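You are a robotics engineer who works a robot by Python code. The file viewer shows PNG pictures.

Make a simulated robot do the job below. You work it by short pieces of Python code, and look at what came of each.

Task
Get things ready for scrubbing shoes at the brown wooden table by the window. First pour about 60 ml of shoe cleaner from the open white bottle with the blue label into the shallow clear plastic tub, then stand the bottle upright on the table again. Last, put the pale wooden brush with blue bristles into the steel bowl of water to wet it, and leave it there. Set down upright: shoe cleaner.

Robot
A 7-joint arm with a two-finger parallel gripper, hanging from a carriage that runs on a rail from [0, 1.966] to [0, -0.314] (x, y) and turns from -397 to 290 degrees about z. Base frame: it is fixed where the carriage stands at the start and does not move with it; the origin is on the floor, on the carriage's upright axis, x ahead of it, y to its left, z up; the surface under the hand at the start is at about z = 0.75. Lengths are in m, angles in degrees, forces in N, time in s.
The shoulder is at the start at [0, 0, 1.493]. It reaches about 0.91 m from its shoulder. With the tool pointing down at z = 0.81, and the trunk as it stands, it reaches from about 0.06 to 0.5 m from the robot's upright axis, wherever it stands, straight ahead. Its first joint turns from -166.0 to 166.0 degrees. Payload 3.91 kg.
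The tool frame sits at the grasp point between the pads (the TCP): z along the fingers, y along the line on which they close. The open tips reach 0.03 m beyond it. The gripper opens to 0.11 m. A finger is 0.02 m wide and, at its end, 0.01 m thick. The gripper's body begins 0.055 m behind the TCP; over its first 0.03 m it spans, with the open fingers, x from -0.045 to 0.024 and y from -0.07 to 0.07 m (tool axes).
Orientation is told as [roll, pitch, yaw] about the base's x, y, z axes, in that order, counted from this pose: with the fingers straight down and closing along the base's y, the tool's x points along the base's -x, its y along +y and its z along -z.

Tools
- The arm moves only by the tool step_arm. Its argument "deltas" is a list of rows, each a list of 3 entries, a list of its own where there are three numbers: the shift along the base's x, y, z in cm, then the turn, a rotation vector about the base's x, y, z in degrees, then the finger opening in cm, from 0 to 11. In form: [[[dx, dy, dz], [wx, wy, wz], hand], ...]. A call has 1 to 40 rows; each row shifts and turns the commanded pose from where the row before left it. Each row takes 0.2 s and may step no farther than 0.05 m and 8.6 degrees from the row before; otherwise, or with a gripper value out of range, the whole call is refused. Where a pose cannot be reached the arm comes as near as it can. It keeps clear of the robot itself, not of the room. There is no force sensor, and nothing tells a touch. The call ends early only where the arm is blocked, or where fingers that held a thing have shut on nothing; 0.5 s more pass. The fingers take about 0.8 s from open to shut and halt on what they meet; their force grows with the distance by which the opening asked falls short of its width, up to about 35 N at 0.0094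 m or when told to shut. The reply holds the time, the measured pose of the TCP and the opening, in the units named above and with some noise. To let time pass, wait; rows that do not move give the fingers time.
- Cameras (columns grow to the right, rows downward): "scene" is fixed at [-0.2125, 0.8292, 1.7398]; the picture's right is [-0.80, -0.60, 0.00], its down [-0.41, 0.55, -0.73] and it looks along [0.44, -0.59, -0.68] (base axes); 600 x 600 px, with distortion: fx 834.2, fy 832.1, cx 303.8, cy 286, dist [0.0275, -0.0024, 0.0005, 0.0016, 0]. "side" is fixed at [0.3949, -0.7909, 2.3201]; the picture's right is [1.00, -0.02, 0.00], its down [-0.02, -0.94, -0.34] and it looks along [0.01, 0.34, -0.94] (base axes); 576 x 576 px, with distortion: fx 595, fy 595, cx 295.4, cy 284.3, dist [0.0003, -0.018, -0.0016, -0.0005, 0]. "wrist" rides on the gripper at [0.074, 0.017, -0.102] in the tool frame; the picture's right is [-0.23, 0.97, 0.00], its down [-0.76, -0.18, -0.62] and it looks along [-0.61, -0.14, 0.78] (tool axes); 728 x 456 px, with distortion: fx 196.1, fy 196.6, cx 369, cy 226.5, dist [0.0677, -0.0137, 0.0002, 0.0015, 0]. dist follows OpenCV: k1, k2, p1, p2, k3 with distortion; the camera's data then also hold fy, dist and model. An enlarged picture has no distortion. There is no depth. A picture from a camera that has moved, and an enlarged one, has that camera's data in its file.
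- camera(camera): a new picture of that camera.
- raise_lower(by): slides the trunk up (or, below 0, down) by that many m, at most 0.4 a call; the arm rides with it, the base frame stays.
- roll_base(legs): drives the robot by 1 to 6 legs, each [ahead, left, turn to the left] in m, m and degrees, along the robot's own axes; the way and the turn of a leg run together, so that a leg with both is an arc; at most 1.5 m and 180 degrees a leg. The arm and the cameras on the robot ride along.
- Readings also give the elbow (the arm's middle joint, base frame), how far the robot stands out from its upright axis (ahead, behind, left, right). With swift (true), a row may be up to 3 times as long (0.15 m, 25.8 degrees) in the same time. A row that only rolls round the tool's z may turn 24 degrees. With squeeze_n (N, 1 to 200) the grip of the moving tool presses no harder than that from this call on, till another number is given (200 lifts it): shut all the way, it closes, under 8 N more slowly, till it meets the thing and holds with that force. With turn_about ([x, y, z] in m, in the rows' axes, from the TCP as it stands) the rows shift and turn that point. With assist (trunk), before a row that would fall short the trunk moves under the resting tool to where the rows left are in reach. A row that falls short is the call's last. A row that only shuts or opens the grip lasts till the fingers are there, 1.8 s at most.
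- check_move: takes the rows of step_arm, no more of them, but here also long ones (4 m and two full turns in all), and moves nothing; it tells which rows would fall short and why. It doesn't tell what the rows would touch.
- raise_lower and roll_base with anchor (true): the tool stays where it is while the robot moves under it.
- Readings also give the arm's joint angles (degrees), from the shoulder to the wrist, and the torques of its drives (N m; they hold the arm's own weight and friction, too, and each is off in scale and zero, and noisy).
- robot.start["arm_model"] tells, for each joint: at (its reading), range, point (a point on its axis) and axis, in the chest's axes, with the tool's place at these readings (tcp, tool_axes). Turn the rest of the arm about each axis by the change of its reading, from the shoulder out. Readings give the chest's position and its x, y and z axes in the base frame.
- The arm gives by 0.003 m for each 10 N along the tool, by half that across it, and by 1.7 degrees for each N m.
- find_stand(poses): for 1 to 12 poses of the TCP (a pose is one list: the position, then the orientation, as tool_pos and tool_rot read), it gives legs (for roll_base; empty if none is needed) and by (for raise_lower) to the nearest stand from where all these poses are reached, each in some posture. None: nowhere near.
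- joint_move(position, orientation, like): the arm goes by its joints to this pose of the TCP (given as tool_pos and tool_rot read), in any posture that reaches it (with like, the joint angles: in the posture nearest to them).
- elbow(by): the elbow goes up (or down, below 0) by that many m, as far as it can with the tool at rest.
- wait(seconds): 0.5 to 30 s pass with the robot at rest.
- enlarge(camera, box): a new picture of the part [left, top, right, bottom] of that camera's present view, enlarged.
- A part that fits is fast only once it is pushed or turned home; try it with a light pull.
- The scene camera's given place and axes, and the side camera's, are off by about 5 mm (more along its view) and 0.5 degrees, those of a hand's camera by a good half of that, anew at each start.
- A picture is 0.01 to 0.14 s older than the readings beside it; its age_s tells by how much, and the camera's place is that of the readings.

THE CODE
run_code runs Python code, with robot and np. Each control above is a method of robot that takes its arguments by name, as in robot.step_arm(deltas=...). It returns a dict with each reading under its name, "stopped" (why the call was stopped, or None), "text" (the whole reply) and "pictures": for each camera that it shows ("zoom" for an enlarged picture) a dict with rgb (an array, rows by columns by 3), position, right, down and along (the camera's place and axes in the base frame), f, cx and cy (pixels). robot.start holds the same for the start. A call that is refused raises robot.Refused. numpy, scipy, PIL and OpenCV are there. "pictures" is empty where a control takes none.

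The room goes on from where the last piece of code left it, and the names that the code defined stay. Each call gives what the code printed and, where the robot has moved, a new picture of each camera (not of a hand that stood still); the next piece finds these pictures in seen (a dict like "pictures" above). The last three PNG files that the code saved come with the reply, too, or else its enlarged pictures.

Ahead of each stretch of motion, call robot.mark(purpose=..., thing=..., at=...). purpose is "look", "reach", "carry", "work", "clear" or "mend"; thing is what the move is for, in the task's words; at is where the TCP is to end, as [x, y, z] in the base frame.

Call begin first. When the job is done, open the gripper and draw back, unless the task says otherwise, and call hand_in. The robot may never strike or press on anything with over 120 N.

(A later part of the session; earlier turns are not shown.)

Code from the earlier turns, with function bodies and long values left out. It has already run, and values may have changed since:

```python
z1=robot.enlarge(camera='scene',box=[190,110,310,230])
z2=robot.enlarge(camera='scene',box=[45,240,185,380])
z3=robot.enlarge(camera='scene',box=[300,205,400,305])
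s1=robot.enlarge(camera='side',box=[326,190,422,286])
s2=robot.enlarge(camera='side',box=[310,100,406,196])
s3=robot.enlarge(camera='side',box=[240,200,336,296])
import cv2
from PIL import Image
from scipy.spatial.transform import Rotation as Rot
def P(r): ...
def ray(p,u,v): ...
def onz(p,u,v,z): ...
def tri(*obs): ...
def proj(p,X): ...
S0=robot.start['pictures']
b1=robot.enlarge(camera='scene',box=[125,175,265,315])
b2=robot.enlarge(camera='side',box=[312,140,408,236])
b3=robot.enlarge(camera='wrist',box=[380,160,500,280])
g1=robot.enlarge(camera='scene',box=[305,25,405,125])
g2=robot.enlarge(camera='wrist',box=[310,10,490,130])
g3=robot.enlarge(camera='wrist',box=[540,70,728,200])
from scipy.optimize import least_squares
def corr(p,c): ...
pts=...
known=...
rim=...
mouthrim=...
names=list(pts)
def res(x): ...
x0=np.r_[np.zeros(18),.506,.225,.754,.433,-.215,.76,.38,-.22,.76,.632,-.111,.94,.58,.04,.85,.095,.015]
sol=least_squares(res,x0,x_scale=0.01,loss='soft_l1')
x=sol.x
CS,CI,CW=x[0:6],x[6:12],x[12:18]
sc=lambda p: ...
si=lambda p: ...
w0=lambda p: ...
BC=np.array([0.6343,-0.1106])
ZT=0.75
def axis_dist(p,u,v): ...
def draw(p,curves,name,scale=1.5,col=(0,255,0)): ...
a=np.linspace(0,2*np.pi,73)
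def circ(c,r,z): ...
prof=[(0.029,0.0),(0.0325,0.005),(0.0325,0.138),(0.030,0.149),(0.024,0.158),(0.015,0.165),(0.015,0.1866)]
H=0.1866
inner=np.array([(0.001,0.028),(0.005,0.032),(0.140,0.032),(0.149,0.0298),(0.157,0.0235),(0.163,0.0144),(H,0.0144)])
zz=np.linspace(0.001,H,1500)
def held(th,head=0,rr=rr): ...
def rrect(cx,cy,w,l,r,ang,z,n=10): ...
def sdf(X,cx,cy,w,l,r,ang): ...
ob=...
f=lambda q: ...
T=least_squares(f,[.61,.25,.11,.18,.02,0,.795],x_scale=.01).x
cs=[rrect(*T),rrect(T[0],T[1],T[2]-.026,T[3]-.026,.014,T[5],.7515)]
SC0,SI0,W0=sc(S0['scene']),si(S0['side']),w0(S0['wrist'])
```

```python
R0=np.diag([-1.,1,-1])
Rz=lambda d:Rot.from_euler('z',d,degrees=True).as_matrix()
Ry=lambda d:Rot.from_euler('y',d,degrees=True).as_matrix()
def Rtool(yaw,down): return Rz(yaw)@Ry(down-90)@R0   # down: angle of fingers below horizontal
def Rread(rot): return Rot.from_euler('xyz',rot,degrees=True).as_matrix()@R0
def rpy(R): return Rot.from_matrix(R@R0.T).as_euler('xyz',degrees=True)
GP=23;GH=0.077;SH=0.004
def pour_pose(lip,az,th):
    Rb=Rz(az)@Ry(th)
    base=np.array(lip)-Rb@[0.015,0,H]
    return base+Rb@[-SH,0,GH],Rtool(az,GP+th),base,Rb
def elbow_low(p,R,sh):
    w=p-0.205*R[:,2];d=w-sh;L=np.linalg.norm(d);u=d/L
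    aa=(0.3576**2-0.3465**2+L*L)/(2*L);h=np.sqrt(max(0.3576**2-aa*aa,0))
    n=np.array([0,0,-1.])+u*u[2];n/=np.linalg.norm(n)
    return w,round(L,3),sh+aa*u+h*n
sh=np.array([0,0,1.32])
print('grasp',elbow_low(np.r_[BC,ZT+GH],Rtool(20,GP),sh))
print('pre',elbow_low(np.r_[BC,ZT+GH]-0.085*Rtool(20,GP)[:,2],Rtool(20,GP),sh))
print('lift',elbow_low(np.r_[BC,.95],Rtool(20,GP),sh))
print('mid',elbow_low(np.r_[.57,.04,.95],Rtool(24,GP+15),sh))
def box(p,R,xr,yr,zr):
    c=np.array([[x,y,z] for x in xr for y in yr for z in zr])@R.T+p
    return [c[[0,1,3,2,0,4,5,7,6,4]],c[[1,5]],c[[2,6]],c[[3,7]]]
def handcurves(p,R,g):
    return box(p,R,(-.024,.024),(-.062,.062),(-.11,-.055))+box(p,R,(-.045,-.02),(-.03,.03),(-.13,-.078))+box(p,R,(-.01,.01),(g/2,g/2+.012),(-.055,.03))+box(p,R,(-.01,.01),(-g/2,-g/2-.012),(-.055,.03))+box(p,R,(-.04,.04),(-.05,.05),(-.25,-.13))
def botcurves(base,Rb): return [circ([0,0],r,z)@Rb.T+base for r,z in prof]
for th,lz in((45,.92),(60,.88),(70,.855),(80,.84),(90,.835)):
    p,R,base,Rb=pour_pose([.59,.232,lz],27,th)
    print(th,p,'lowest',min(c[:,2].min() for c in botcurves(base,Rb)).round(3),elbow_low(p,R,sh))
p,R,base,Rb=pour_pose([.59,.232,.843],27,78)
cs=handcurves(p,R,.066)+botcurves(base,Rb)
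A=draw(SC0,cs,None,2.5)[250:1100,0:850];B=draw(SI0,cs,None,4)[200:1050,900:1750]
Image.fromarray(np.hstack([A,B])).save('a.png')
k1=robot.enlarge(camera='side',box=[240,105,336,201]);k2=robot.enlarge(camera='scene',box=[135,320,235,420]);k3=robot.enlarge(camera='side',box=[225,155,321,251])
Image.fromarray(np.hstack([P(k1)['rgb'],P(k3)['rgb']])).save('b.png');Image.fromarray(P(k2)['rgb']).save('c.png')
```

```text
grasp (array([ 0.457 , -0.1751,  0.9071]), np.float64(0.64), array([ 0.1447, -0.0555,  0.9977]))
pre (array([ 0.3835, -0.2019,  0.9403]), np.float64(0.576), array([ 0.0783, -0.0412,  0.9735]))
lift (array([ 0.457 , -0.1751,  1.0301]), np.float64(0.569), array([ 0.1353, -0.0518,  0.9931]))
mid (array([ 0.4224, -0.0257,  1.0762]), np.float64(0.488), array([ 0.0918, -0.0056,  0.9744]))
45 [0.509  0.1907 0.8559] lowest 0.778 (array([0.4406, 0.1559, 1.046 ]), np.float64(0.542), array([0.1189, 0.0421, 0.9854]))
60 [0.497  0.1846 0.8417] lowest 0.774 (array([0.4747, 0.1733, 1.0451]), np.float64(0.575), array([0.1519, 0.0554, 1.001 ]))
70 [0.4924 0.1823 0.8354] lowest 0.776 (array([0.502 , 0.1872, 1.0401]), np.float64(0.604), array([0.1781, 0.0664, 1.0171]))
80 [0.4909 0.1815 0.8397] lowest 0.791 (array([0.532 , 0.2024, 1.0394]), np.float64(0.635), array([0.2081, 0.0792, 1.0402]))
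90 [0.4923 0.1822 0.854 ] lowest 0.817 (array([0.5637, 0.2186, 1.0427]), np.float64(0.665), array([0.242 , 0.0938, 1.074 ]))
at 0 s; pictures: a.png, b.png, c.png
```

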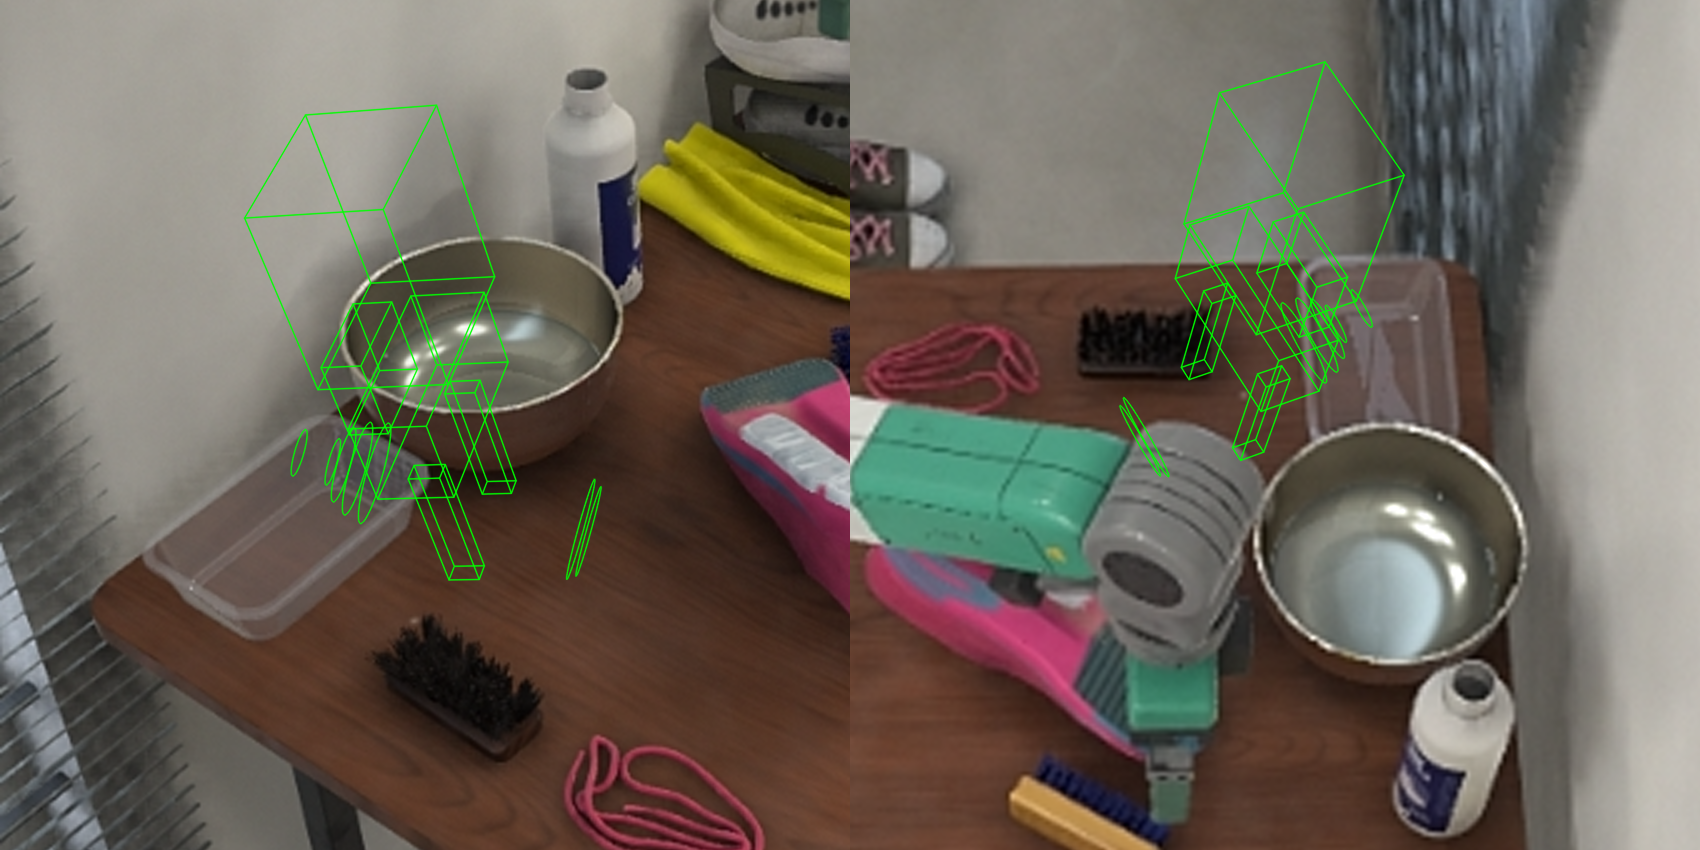

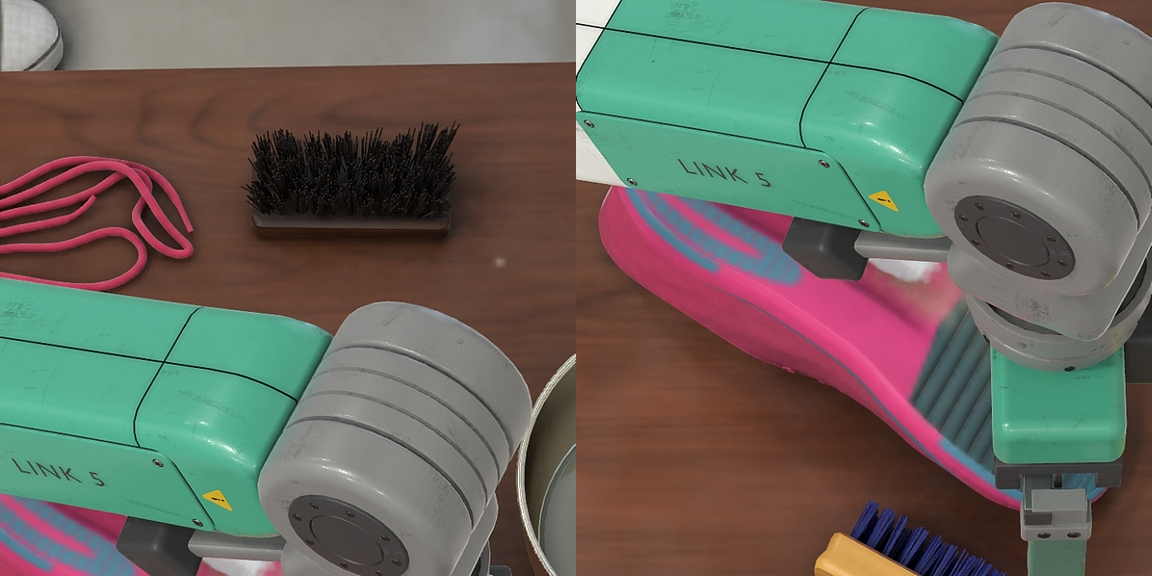

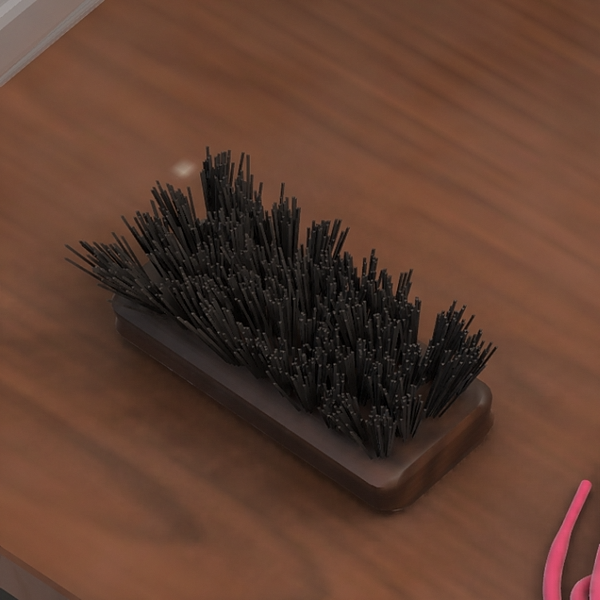

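```python
from scipy.spatial.transform import Slerp
cmd={'p':np.array([0.433,-0.1843,1.0697]),'R':Rtool(0,90),'g':0.11}
def rows_from(poses,start=None):
    p0,R_=(cmd['p'],cmd['R']) if start is None else start;rows=[]
    for p,R,g in poses:
        rows.append([[float(v) for v in (p-p0)*100],[float(v) for v in Rot.from_matrix(R@R_.T).as_rotvec(degrees=True)],float(g*100)]);p0,R_=p,R
    return rows
def go(poses,**kw):
    global last
    last=robot.step_arm(deltas=rows_from(poses),**kw)
    cmd['p'],cmd['R'],cmd['g']=poses[-1]
    print({k:last[k] for k in('stopped','time_s','tool_pos','tool_rot','finger_gap','joint angles','joint torques','elbow','chest position')})
    print('err',np.array(last['tool_pos'])-cmd['p'],Rot.from_matrix(Rread(last['tool_rot'])@cmd['R'].T).as_rotvec(degrees=True))
    return last
sm=lambda t:t*t*(3-2*t)
def slerp(Ra,Rb,t): return Rot.from_rotvec(Rot.from_matrix(Rb@Ra.T).as_rotvec()*t).as_matrix()@Ra
def bez(ps,t):
    ps=[np.array(p,float) for p in ps]
    while len(ps)>1: ps=[a_+(b_-a_)*t for a_,b_ in zip(ps,ps[1:])]
    return ps[0]
GP=25;GH=0.079;SH=0.004;GY=20
Rg=Rtool(GY,GP);pg=np.r_[BC,ZT+GH]-SH*Rz(GY)[:,0]
pre=pg-0.08*Rg[:,2]+[0,0,0.006]
robot.mark(purpose='reach',thing='white bottle of shoe cleaner',at=[float(v) for v in pg])
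r=robot.raise_lower(by=-0.17);print(r['text'])
cmd['p']=np.array(r['tool_pos'])
n=13
poses=[(bez([cmd['p'],pre-0.05*Rg[:,2],pre],sm(t)),slerp(cmd['R'],Rg,sm(t)),0.11-0.02*t) for t in np.arange(1,n+1)/n]
c=robot.check_move(deltas=rows_from(poses));print(c)
```

```text
time_s: 2.7
tool_pos: [0.4337, -0.1836, 0.8983]
tool_rot: [0.0, 0.1, 0.0]
finger_gap: 0.1099
joint angles: [12.4, 17.7, 13.1, 97.3, -4.3, -114.5, -26.7]
joint torques: [-0.17, 14.36, -0.69, 7.37, 0.24, 0.21, 0.19]
elbow: [0.1371, -0.0412, 0.9955]
trunk travel left (down, up): [-0.246, 0.334]
robot x, y, heading: [0.0001, -0.0005, -0.0]
stands out: [0.486, 0.094, 0.116, 0.254]
chest position: [-0.0001, 0.0007, 1.3235]
chest axes: [[1.0, 0.0, 0.0], [0.0, 1.0, 0.0], [0.0, 0.0, 1.0]]
{'stopped': None, 'text': 'every row is in reach', 'every row is in reach': '', 'pictures': {}}
at 3 s; pictures: scene, wrist, side
```

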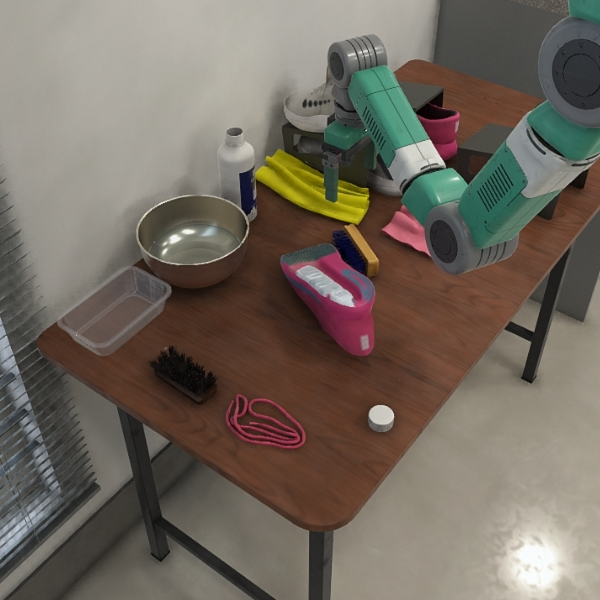

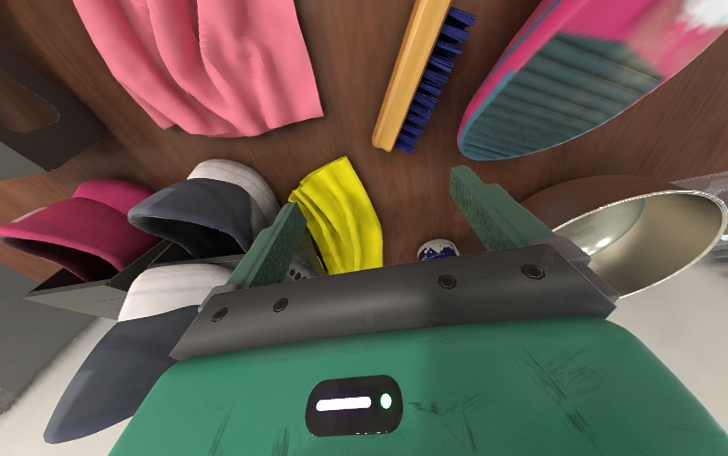

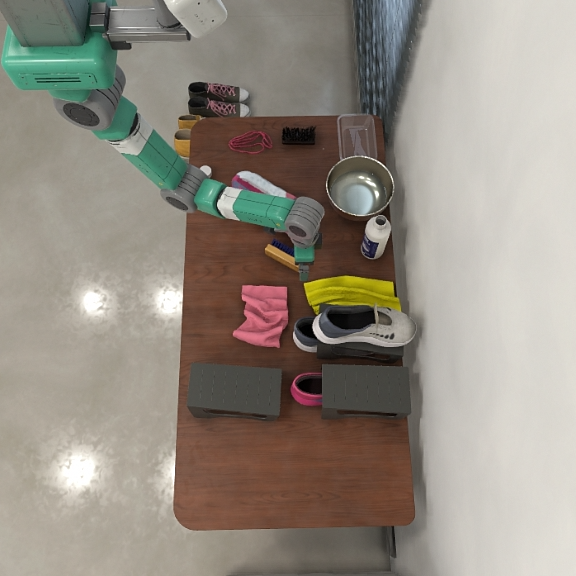

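```python
W1=seen['wrist']
wb=robot.enlarge(camera='wrist',box=[280,0,540,165])
go(poses)
e1=robot.enlarge(camera='scene',box=[190,100,390,300]);e2=robot.enlarge(camera='side',box=[270,180,410,320])
```

```text
{'stopped': None, 'time_s': 6.0, 'tool_pos': [0.5622, -0.1382, 0.8698], 'tool_rot': [-0.2, -65.0, 20.3], 'finger_gap': 0.0892, 'joint angles': [11.9, 9.0, 18.1, 84.1, 54.2, -55.7, -67.6], 'joint torques': [-0.13, 12.92, -0.41, 9.15, 1.14, 0.61, 0.12], 'elbow': [0.0853, -0.0314, 0.9804], 'chest position': [-0.0001, 0.0007, 1.3235]}
err [-0.0002 -0.0014  0.001 ] [-0.0794 -0.0291  0.1187]
at 6 s; pictures: scene, wrist, side, 020_zoom.png, 022_zoom.png, 023_zoom.png
```

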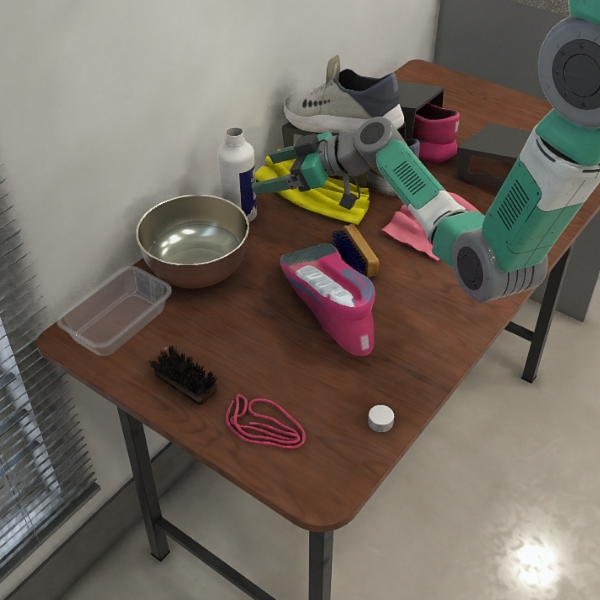

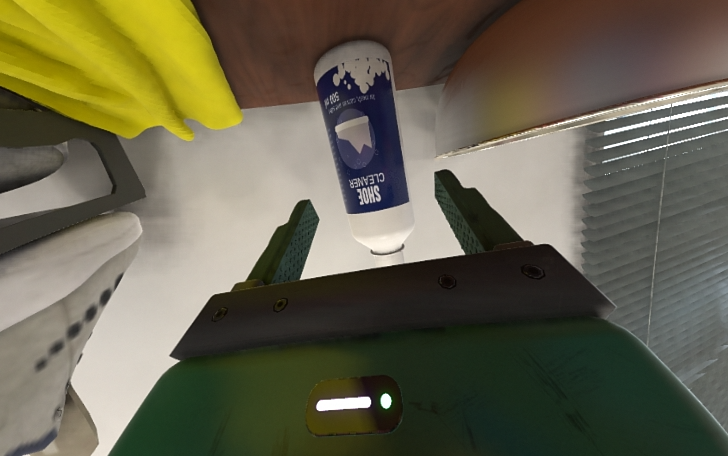

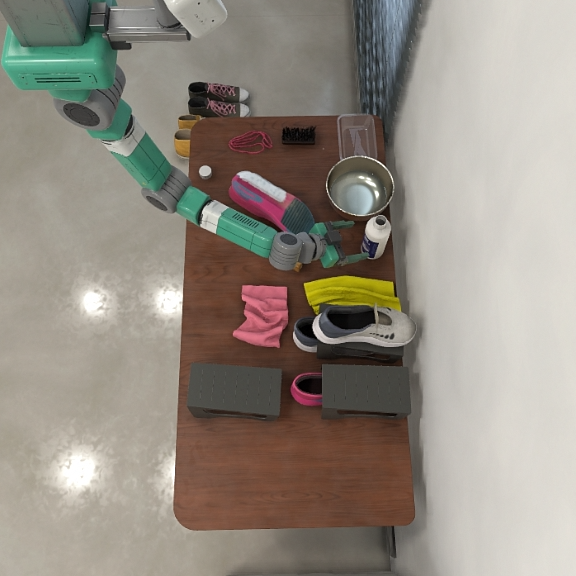

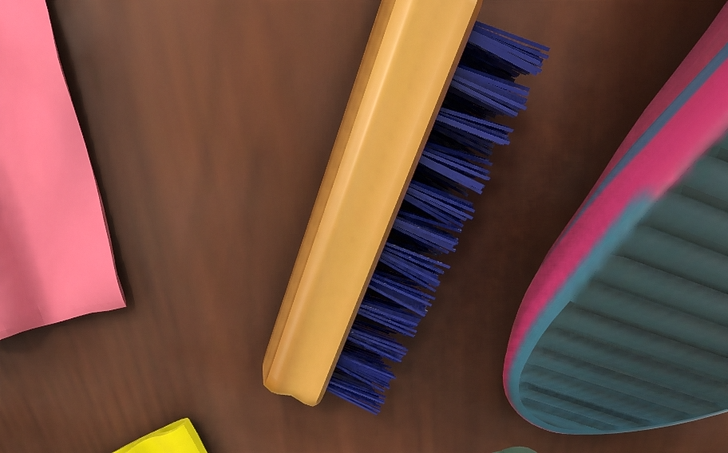

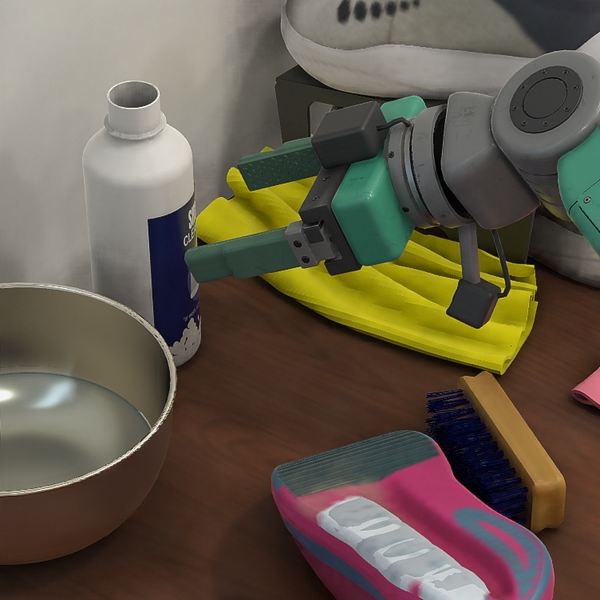

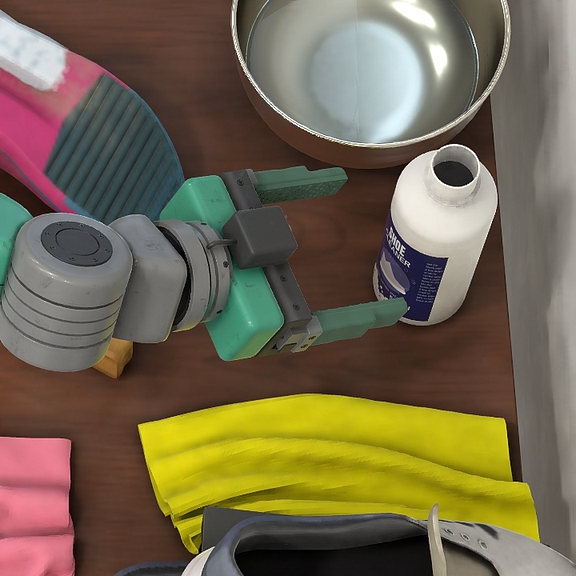

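```python
pt=np.array(last['tool_pos']);Rt=Rread(last['tool_rot'])
for A_,B_ in(((313,138),(283,210)),((326,112),(297,249)),((186,258),(345,174)),((240,170),(405,307))):
    X,e=tri((sc(e1),*A_),(si(e2),*B_));t=Rt.T@(X-pt);G=pg+Rg@t
    print(t,e,'at grasp',G,'radial along approach',(np.r_[BC,0]-G)@Rz(GY)[:,0])
cs=[circ(BC,r,ZT+z) for r,z in prof]+[circ([.6007,.0488],.0965,.8378)]
draw(seen['wrist'],cs+handcurves(pt,Rt,.0892)[8:16],'a.png',2)
draw(si(e2),handcurves(pg,Rg,.0892)[:16]+handcurves(pt,Rt,.0892)[8:16]+[circ(BC,.033,pg[2])],'b.png',2)
```

```text
[-0.0441  0.0125 -0.0603] [0.0004, 0.0004] at grasp [ 0.5925 -0.1125  0.8945] radial along approach 0.039969633731951094
[-0.0438 -0.015  -0.0611] [0.001, 0.001] at grasp [ 0.601  -0.1387  0.8946] radial along approach 0.0408607169160921
[-0.0073  0.0513  0.0303] [0.0, 0.0] at grasp [ 0.6417 -0.0533  0.8228] radial along approach -0.026592784624565675
[-0.0038 -0.0492  0.0314] [0.0002, 0.0002] at grasp [ 0.6756 -0.1479  0.8192] radial along approach -0.02606316265485942
at 6 s; pictures: a.png, b.png
```

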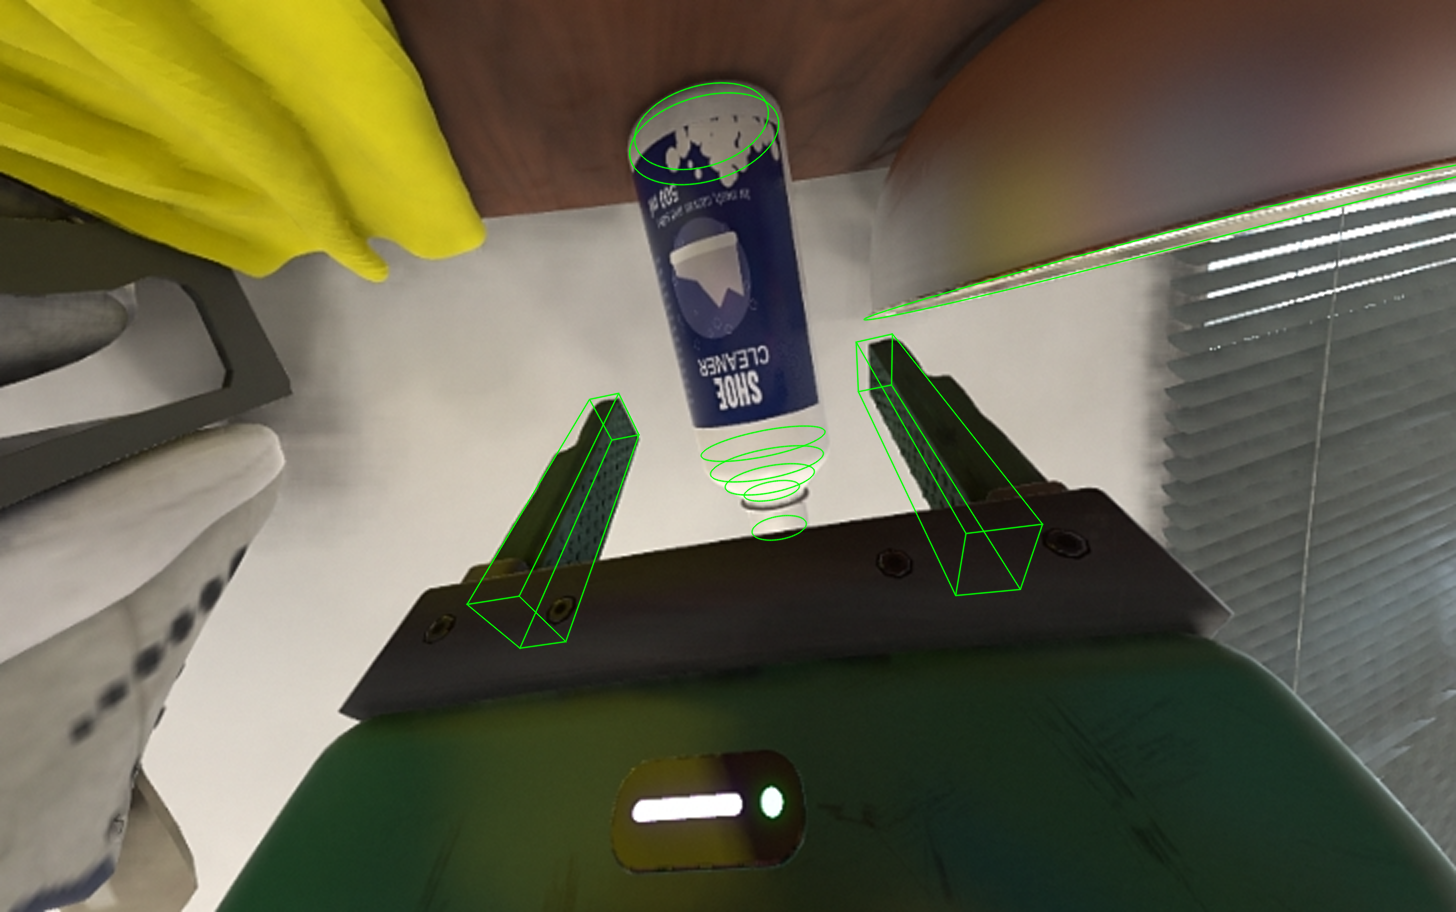

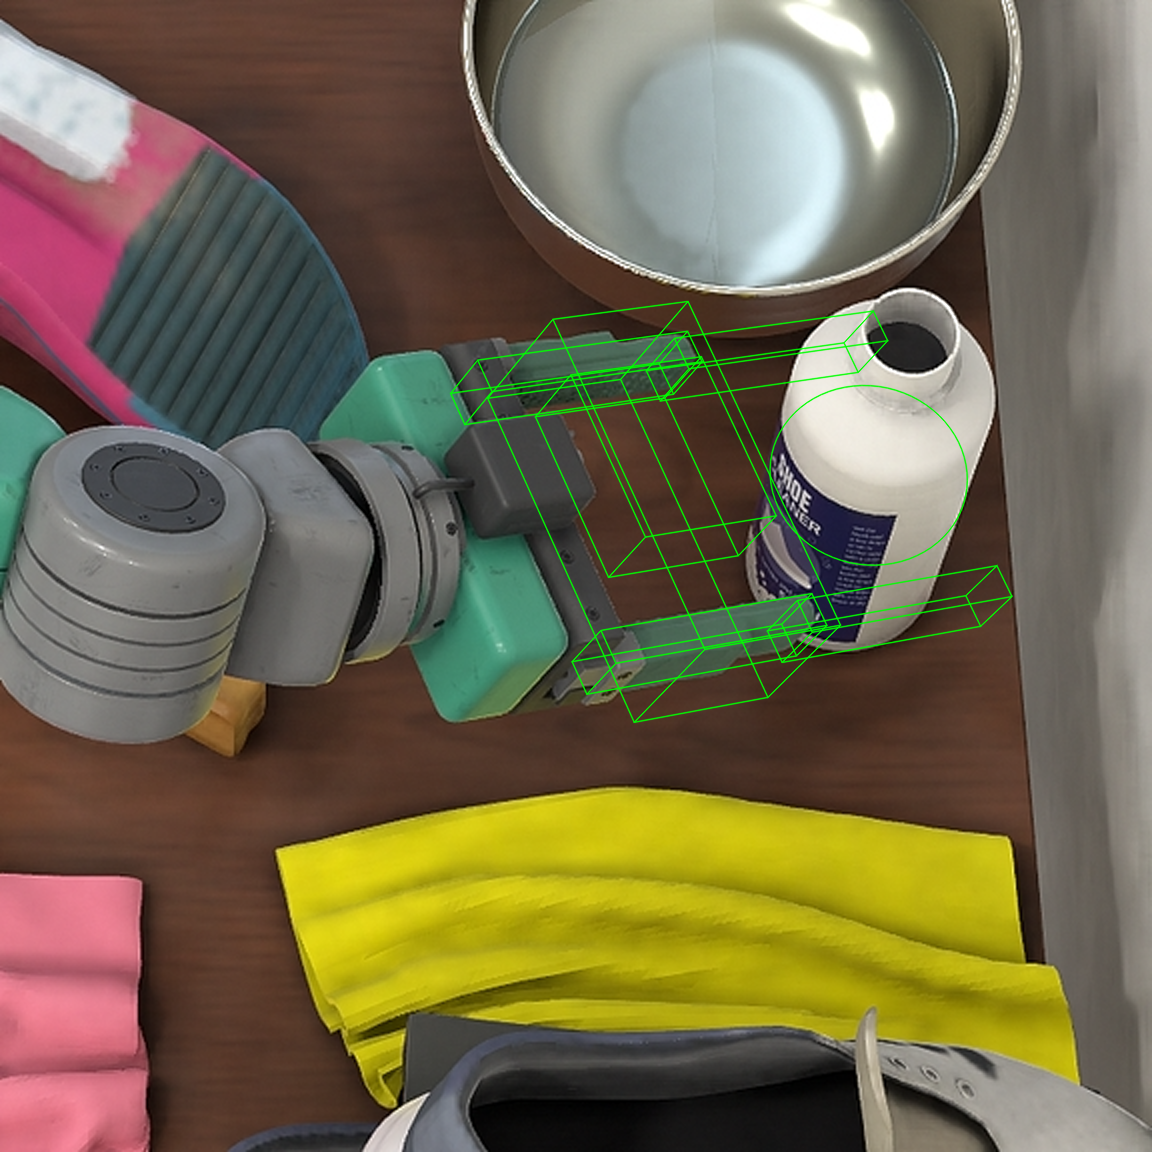

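```python
SH=0.007;pg=np.r_[BC+[0,0.001],ZT+GH]-SH*Rz(GY)[:,0]
robot.mark(purpose='reach',thing='white bottle of shoe cleaner',at=[float(v) for v in pg])
n=6;p0=cmd['p'].copy()
poses=[(p0+(pg-p0)*sm(t),Rg,0.086) for t in np.arange(1,n+1)/n]
go(poses)
def torq(n=12): return np.array([robot.camera(camera='side').get('joint torques',[np.nan]*7) for i in range(n)])
print(robot.camera(camera='side').keys())
if np.linalg.norm(np.array(last['tool_pos'])-pg)<0.004:
    go([(pg,Rg,0.0)],squeeze_n=28)
e1=robot.enlarge(camera='scene',box=[190,110,310,230]);wg=robot.camera(camera='wrist')['pictures']['wrist']
draw(sc(e1),cs[:-1],'a.png')
```

```text
{'stopped': None, 'time_s': 7.7, 'tool_pos': [0.628, -0.1125, 0.8289], 'tool_rot': [-0.3, -65.0, 20.3], 'finger_gap': 0.086, 'joint angles': [10.1, 19.1, 16.5, 64.0, 57.1, -46.2, -76.0], 'joint torques': [-0.02, 15.99, -0.64, 9.02, 0.92, 0.32, 0.21], 'elbow': [0.1478, -0.0383, 0.9984], 'chest position': [0.0, 0.0007, 1.3235]}
err [ 0.0003 -0.0005 -0.0001] [-0.119  -0.0437  0.0281]
dict_keys(['stopped', 'text', 'taken', 'pictures'])
{'stopped': None, 'time_s': 8.7, 'tool_pos': [0.6279, -0.1136, 0.8295], 'tool_rot': [-0.1, -65.0, 20.2], 'finger_gap': 0.0648, 'joint angles': [10.0, 19.0, 16.5, 64.2, 57.0, -46.2, -75.8], 'joint torques': [-0.86, 15.82, -0.68, 8.98, 0.91, 0.33, 0.19], 'elbow': [0.1478, -0.0383, 0.9984], 'chest position': [-0.0001, 0.0006, 1.3235]}
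err [ 0.0002 -0.0016  0.0005] [-0.0397 -0.0145  0.1094]
at 9 s; pictures: scene, wrist, side, a.png
```

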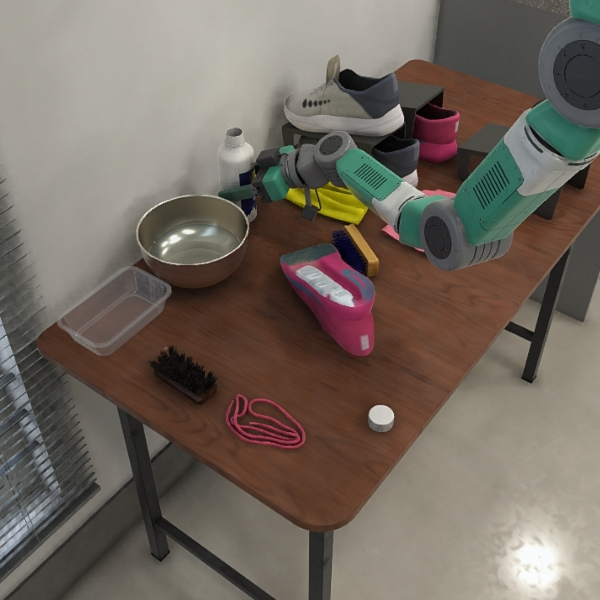

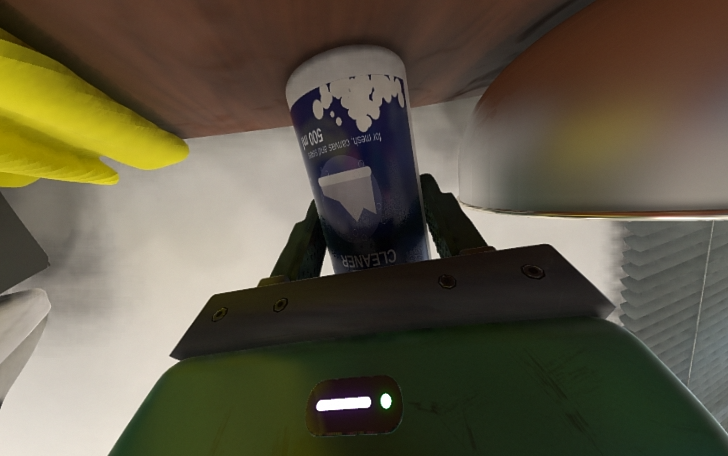

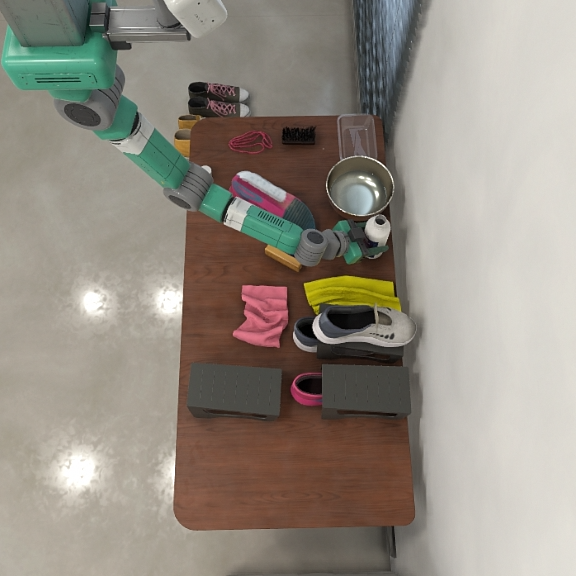

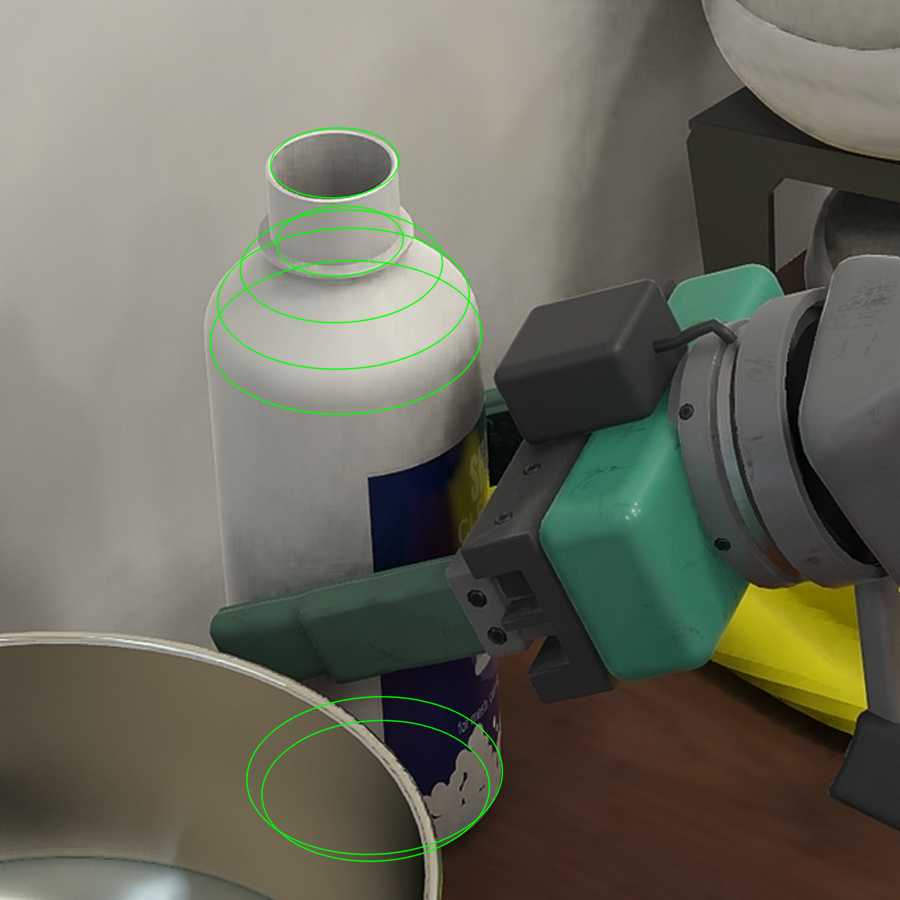

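```python
pt=np.array(last['tool_pos']);Rt=Rread(last['tool_rot'])
PG_meas=pt.copy();tq_grasp=last['joint torques']
GH=0.0793;SH=0.007
def bottle_of(p,R):
    Rb=R@Rtool(0,GP).T
    return p-Rb@[-SH,0,GH],Rb
bp=np.vstack([circ([0,0],r,z)[::3] for r,z in prof+[(0.033,z) for z in np.linspace(.01,.14,14)]+[(0.015,0),(0,0)]])
def gridpts(xr,yr,zr,n=4): return np.array([[x,y,z] for x in np.linspace(*xr,n) for y in np.linspace(*yr,n) for z in np.linspace(*zr,n)])
def handpts(g): return np.vstack([gridpts((-.024,.024),(-.064,.064),(-.11,-.055),7),gridpts((.068,.1),(0,.035),(-.13,-.095)),gridpts((-.01,.01),(g/2,g/2+.014),(-.055,.005),6),gridpts((-.01,.01),(-g/2,-g/2-.014),(-.055,.005),6),gridpts((-.01,.01),(g/2,g/2+.01),(.005,.03)),gridpts((-.01,.01),(-g/2,-g/2-.01),(.005,.03))])
def clear(X):
    d={}
    d['bowl']=np.hypot(np.maximum(np.hypot(X[:,0]-.6007,X[:,1]-.0488)-.097,0),np.maximum(X[:,2]-.839,0)).min()
    bx=lambda lo,hi:np.linalg.norm(np.maximum(np.maximum(np.array(lo)-X,X-np.array(hi)),0),axis=1).min()
    d['tub']=bx([.549,.143,.75],[.665,.322,.796]);d['bbrush']=bx([.375,.232,.75],[.485,.29,.803])
    d['shoe']=min(bx([.35,-.11,.75],[.475,.04,.845]),bx([.21,-.07,.75],[.39,.08,.885]));d['table']=X[:,2].min()-.75
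    return {k:round(float(v),3) for k,v in d.items()}
AZ=27;LIP=np.array([.59,.232])
def lipz(th): return float(np.interp(th,[40,50,60,65,70,75,80,85,95],[.925,.905,.878,.863,.850,.841,.835,.830,.826]))
def ppose(th):
    p,R,_,_=pour_pose(np.r_[LIP,lipz(th)],AZ,th);return (p,R,0.0)
def report(poses):
    for p,R,g in poses:
        base,Rb=bottle_of(p,R);print(p,round(np.degrees(np.arccos(min(1,Rb[2,2]))),1),clear(np.vstack([bp@Rb.T+base,handpts(.066)@R.T+p])))
pe=ppose(42)[0];n=24
ctrl=[pg,pg+[0,-.005,.15],[.56,-.09,1.0],[.50,.10,1.0],pe+[0,-.005,.06],pe]
carry=[]
for t in np.arange(1,n+1)/n:
    s=sm(t);carry.append((bez(ctrl,s),Rtool(GY+(AZ-GY)*s,GP+42*sm(np.clip((t-.45)/.55,0,1))),0.0))
report(carry);print();report([ppose(t) for t in range(45,96,5)])
print(robot.check_move(deltas=rows_from(carry+[ppose(t) for t in range(45,96,5)]))['text'])
```

```text
[ 0.6277 -0.1121  0.8328] 0.0 {'bowl': 0.018, 'tub': 0.207, 'bbrush': 0.313, 'shoe': 0.019, 'table': 0.003}
[ 0.6275 -0.1124  0.8433] 0.0 {'bowl': 0.02, 'tub': 0.209, 'bbrush': 0.314, 'shoe': 0.02, 'table': 0.014}
[ 0.6265 -0.1124  0.8589] 0.0 {'bowl': 0.02, 'tub': 0.211, 'bbrush': 0.317, 'shoe': 0.02, 'table': 0.03}
[ 0.6243 -0.1116  0.8779] 0.0 {'bowl': 0.026, 'tub': 0.215, 'bbrush': 0.32, 'shoe': 0.019, 'table': 0.049}
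[ 0.6203 -0.1092  0.8983] 0.0 {'bowl': 0.028, 'tub': 0.219, 'bbrush': 0.323, 'shoe': 0.018, 'table': 0.069}
[ 0.614  -0.1042  0.9183] 0.0 {'bowl': 0.023, 'tub': 0.218, 'bbrush': 0.324, 'shoe': 0.025, 'table': 0.089}
[ 0.6055 -0.0955  0.9366] 0.0 {'bowl': 0.024, 'tub': 0.214, 'bbrush': 0.322, 'shoe': 0.041, 'table': 0.107}
[ 0.5949 -0.0823  0.9521] 0.0 {'bowl': 0.034, 'tub': 0.207, 'bbrush': 0.309, 'shoe': 0.057, 'table': 0.123}
[ 0.5828 -0.0641  0.9639] 0.0 {'bowl': 0.046, 'tub': 0.196, 'bbrush': 0.292, 'shoe': 0.058, 'table': 0.135}
[ 0.5699 -0.041   0.9715] 0.0 {'bowl': 0.053, 'tub': 0.18, 'bbrush': 0.27, 'shoe': 0.054, 'table': 0.142}
[ 0.5569 -0.0137  0.9748] 0.0 {'bowl': 0.056, 'tub': 0.16, 'bbrush': 0.243, 'shoe': 0.051, 'table': 0.145}
[0.5448 0.0166 0.9737] 1.0 {'bowl': 0.055, 'tub': 0.137, 'bbrush': 0.214, 'shoe': 0.046, 'table': 0.144}
[0.5343 0.0481 0.9686] 3.1 {'bowl': 0.048, 'tub': 0.113, 'bbrush': 0.182, 'shoe': 0.041, 'table': 0.137}
[0.5257 0.079  0.9599] 6.2 {'bowl': 0.038, 'tub': 0.091, 'bbrush': 0.15, 'shoe': 0.039, 'table': 0.127}
[0.5193 0.1075 0.9482] 10.1 {'bowl': 0.025, 'tub': 0.072, 'bbrush': 0.12, 'shoe': 0.036, 'table': 0.114}
[0.5151 0.1324 0.9345] 14.4 {'bowl': 0.012, 'tub': 0.057, 'bbrush': 0.093, 'shoe': 0.033, 'table': 0.099}
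[0.5126 0.1527 0.9198] 19.1 {'bowl': 0.013, 'tub': 0.046, 'bbrush': 0.069, 'shoe': 0.032, 'table': 0.083}
[0.5114 0.1681 0.9051] 23.9 {'bowl': 0.024, 'tub': 0.039, 'bbrush': 0.05, 'shoe': 0.038, 'table': 0.068}
[0.5111 0.1788 0.8912] 28.5 {'bowl': 0.028, 'tub': 0.037, 'bbrush': 0.037, 'shoe': 0.045, 'table': 0.054}
[0.5111 0.1856 0.8791] 32.8 {'bowl': 0.025, 'tub': 0.035, 'bbrush': 0.029, 'shoe': 0.05, 'table': 0.043}
[0.5113 0.1894 0.8692] 36.5 {'bowl': 0.026, 'tub': 0.033, 'bbrush': 0.025, 'shoe': 0.053, 'table': 0.034}
[0.5114 0.1912 0.862 ] 39.4 {'bowl': 0.027, 'tub': 0.03, 'bbrush': 0.022, 'shoe': 0.056, 'table': 0.028}
[0.5115 0.1918 0.8575] 41.3 {'bowl': 0.028, 'tub': 0.028, 'bbrush': 0.022, 'shoe': 0.057, 'table': 0.024}
[0.5115 0.192  0.856 ] 42.0 {'bowl': 0.027, 'tub': 0.028, 'bbrush': 0.021, 'shoe': 0.057, 'table': 0.023}

[0.5085 0.1905 0.8547] 45.0 {'bowl': 0.027, 'tub': 0.03, 'bbrush': 0.021, 'shoe': 0.059, 'table': 0.023}
[0.5042 0.1883 0.8529] 50.0 {'bowl': 0.027, 'tub': 0.032, 'bbrush': 0.019, 'shoe': 0.063, 'table': 0.024}
[0.5004 0.1864 0.848 ] 55.0 {'bowl': 0.026, 'tub': 0.029, 'bbrush': 0.016, 'shoe': 0.067, 'table': 0.023}
[0.4974 0.1848 0.8434] 60.0 {'bowl': 0.026, 'tub': 0.028, 'bbrush': 0.012, 'shoe': 0.072, 'table': 0.022}
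[0.4951 0.1836 0.8376] 65.0 {'bowl': 0.026, 'tub': 0.022, 'bbrush': 0.007, 'shoe': 0.068, 'table': 0.02}
[0.4935 0.1828 0.834 ] 70.0 {'bowl': 0.026, 'tub': 0.016, 'bbrush': 0.008, 'shoe': 0.064, 'table': 0.021}
[0.4926 0.1824 0.8345] 75.0 {'bowl': 0.027, 'tub': 0.013, 'bbrush': 0.009, 'shoe': 0.062, 'table': 0.027}
[0.4924 0.1823 0.838 ] 80.0 {'bowl': 0.027, 'tub': 0.013, 'bbrush': 0.011, 'shoe': 0.062, 'table': 0.036}
[0.4931 0.1826 0.8426] 85.0 {'bowl': 0.027, 'tub': 0.012, 'bbrush': 0.014, 'shoe': 0.062, 'table': 0.047}
[0.4944 0.1833 0.85  ] 90.0 {'bowl': 0.027, 'tub': 0.014, 'bbrush': 0.02, 'shoe': 0.063, 'table': 0.06}
[0.4965 0.1843 0.8573] 95.0 {'bowl': 0.028, 'tub': 0.016, 'bbrush': 0.026, 'shoe': 0.064, 'table': 0.062}
every row is in reach
at 9 s; pictures: scene, wrist, side
```

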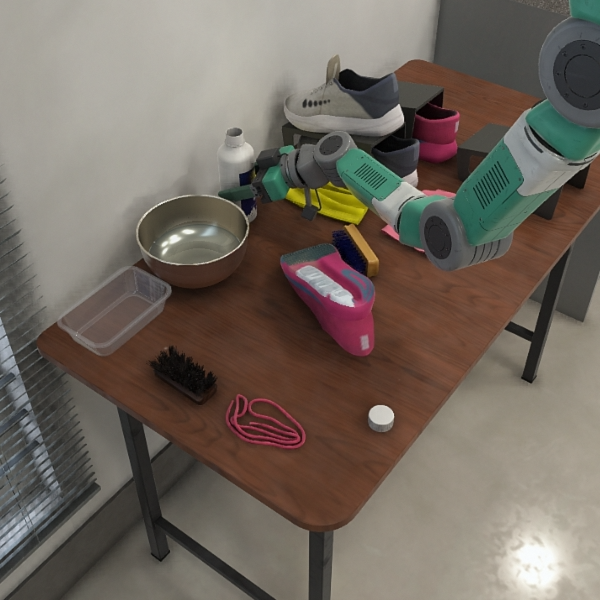

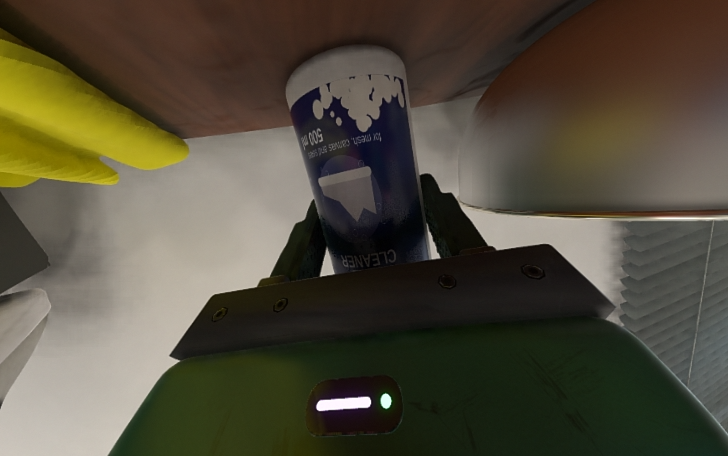

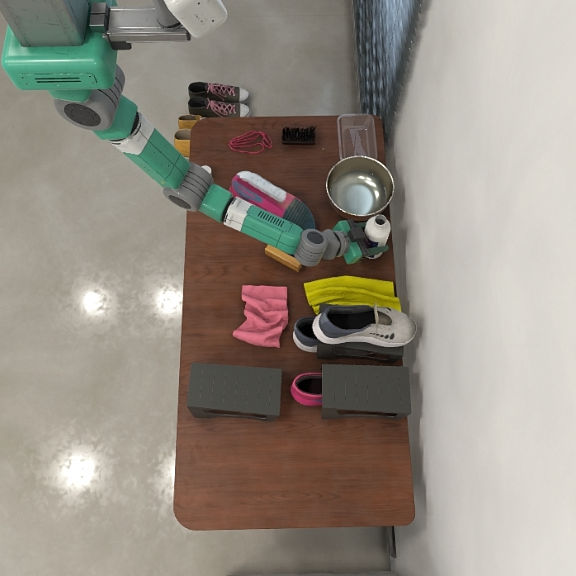

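```python
LIP=np.array([.592,.230]);pe=ppose(42)[0];n=24
ctrl=[pg,pg+[0,-.005,.16],[.57,-.09,1.01],[.50,.12,1.03],pe+[0,0,.08],pe]
carry=[]
for t in np.arange(1,n+1)/n:
    s=sm(t);carry.append((bez(ctrl,s),Rtool(GY+(AZ-GY)*s,GP+42*sm(np.clip((t-.45)/.55,0,1))),0.0))
def minclear(poses):
    out={}
    for p,R,g in poses:
        base,Rb=bottle_of(p,R)
        for k,v in clear(np.vstack([bp@Rb.T+base,handpts(.066)@R.T+p])).items(): out[k]=min(out.get(k,9),v)
    return out
mc=minclear(carry[2:]);print(mc);assert mc['bowl']>0.015
robot.mark(purpose='carry',thing='white bottle of shoe cleaner',at=[float(v) for v in pe])
go(carry)
log=[]
def look(tag):
    A=robot.enlarge(camera='scene',box=[45,240,185,380]);B=robot.enlarge(camera='side',box=[310,85,406,181]);C=robot.enlarge(camera='scene',box=[80,170,280,370])
    log.append((tag,P(A),P(B),P(C),last))
    base,Rb=bottle_of(np.array(last['tool_pos']),Rread(last['tool_rot']))
    im=draw(sc(C),botcurves(base,Rb),None,1)
    Image.fromarray(np.hstack([P(A)['rgb'],cv2.resize(P(B)['rgb'],(600,600)),im])).save('a.png')
look(42)
```

```text
{'bowl': 0.02, 'tub': 0.026, 'bbrush': 0.023, 'shoe': 0.019, 'table': 0.023}
{'stopped': None, 'time_s': 13.9, 'tool_pos': [0.5121, 0.1898, 0.8565], 'tool_rot': [-0.2, -23.3, 27.2], 'finger_gap': 0.0648, 'joint angles': [-14.7, 14.4, -5.5, 91.3, 3.9, -82.5, -6.5], 'joint torques': [-0.72, 16.08, 0.0, 9.44, 0.19, 0.66, 0.17], 'elbow': [0.1198, 0.0361, 0.9875], 'chest position': [-0.0002, 0.0008, 1.3235]}
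err [-0.0014 -0.0002  0.0005] [-0.027  -0.3508  0.1214]
at 14 s; pictures: scene, wrist, side, a.png
```

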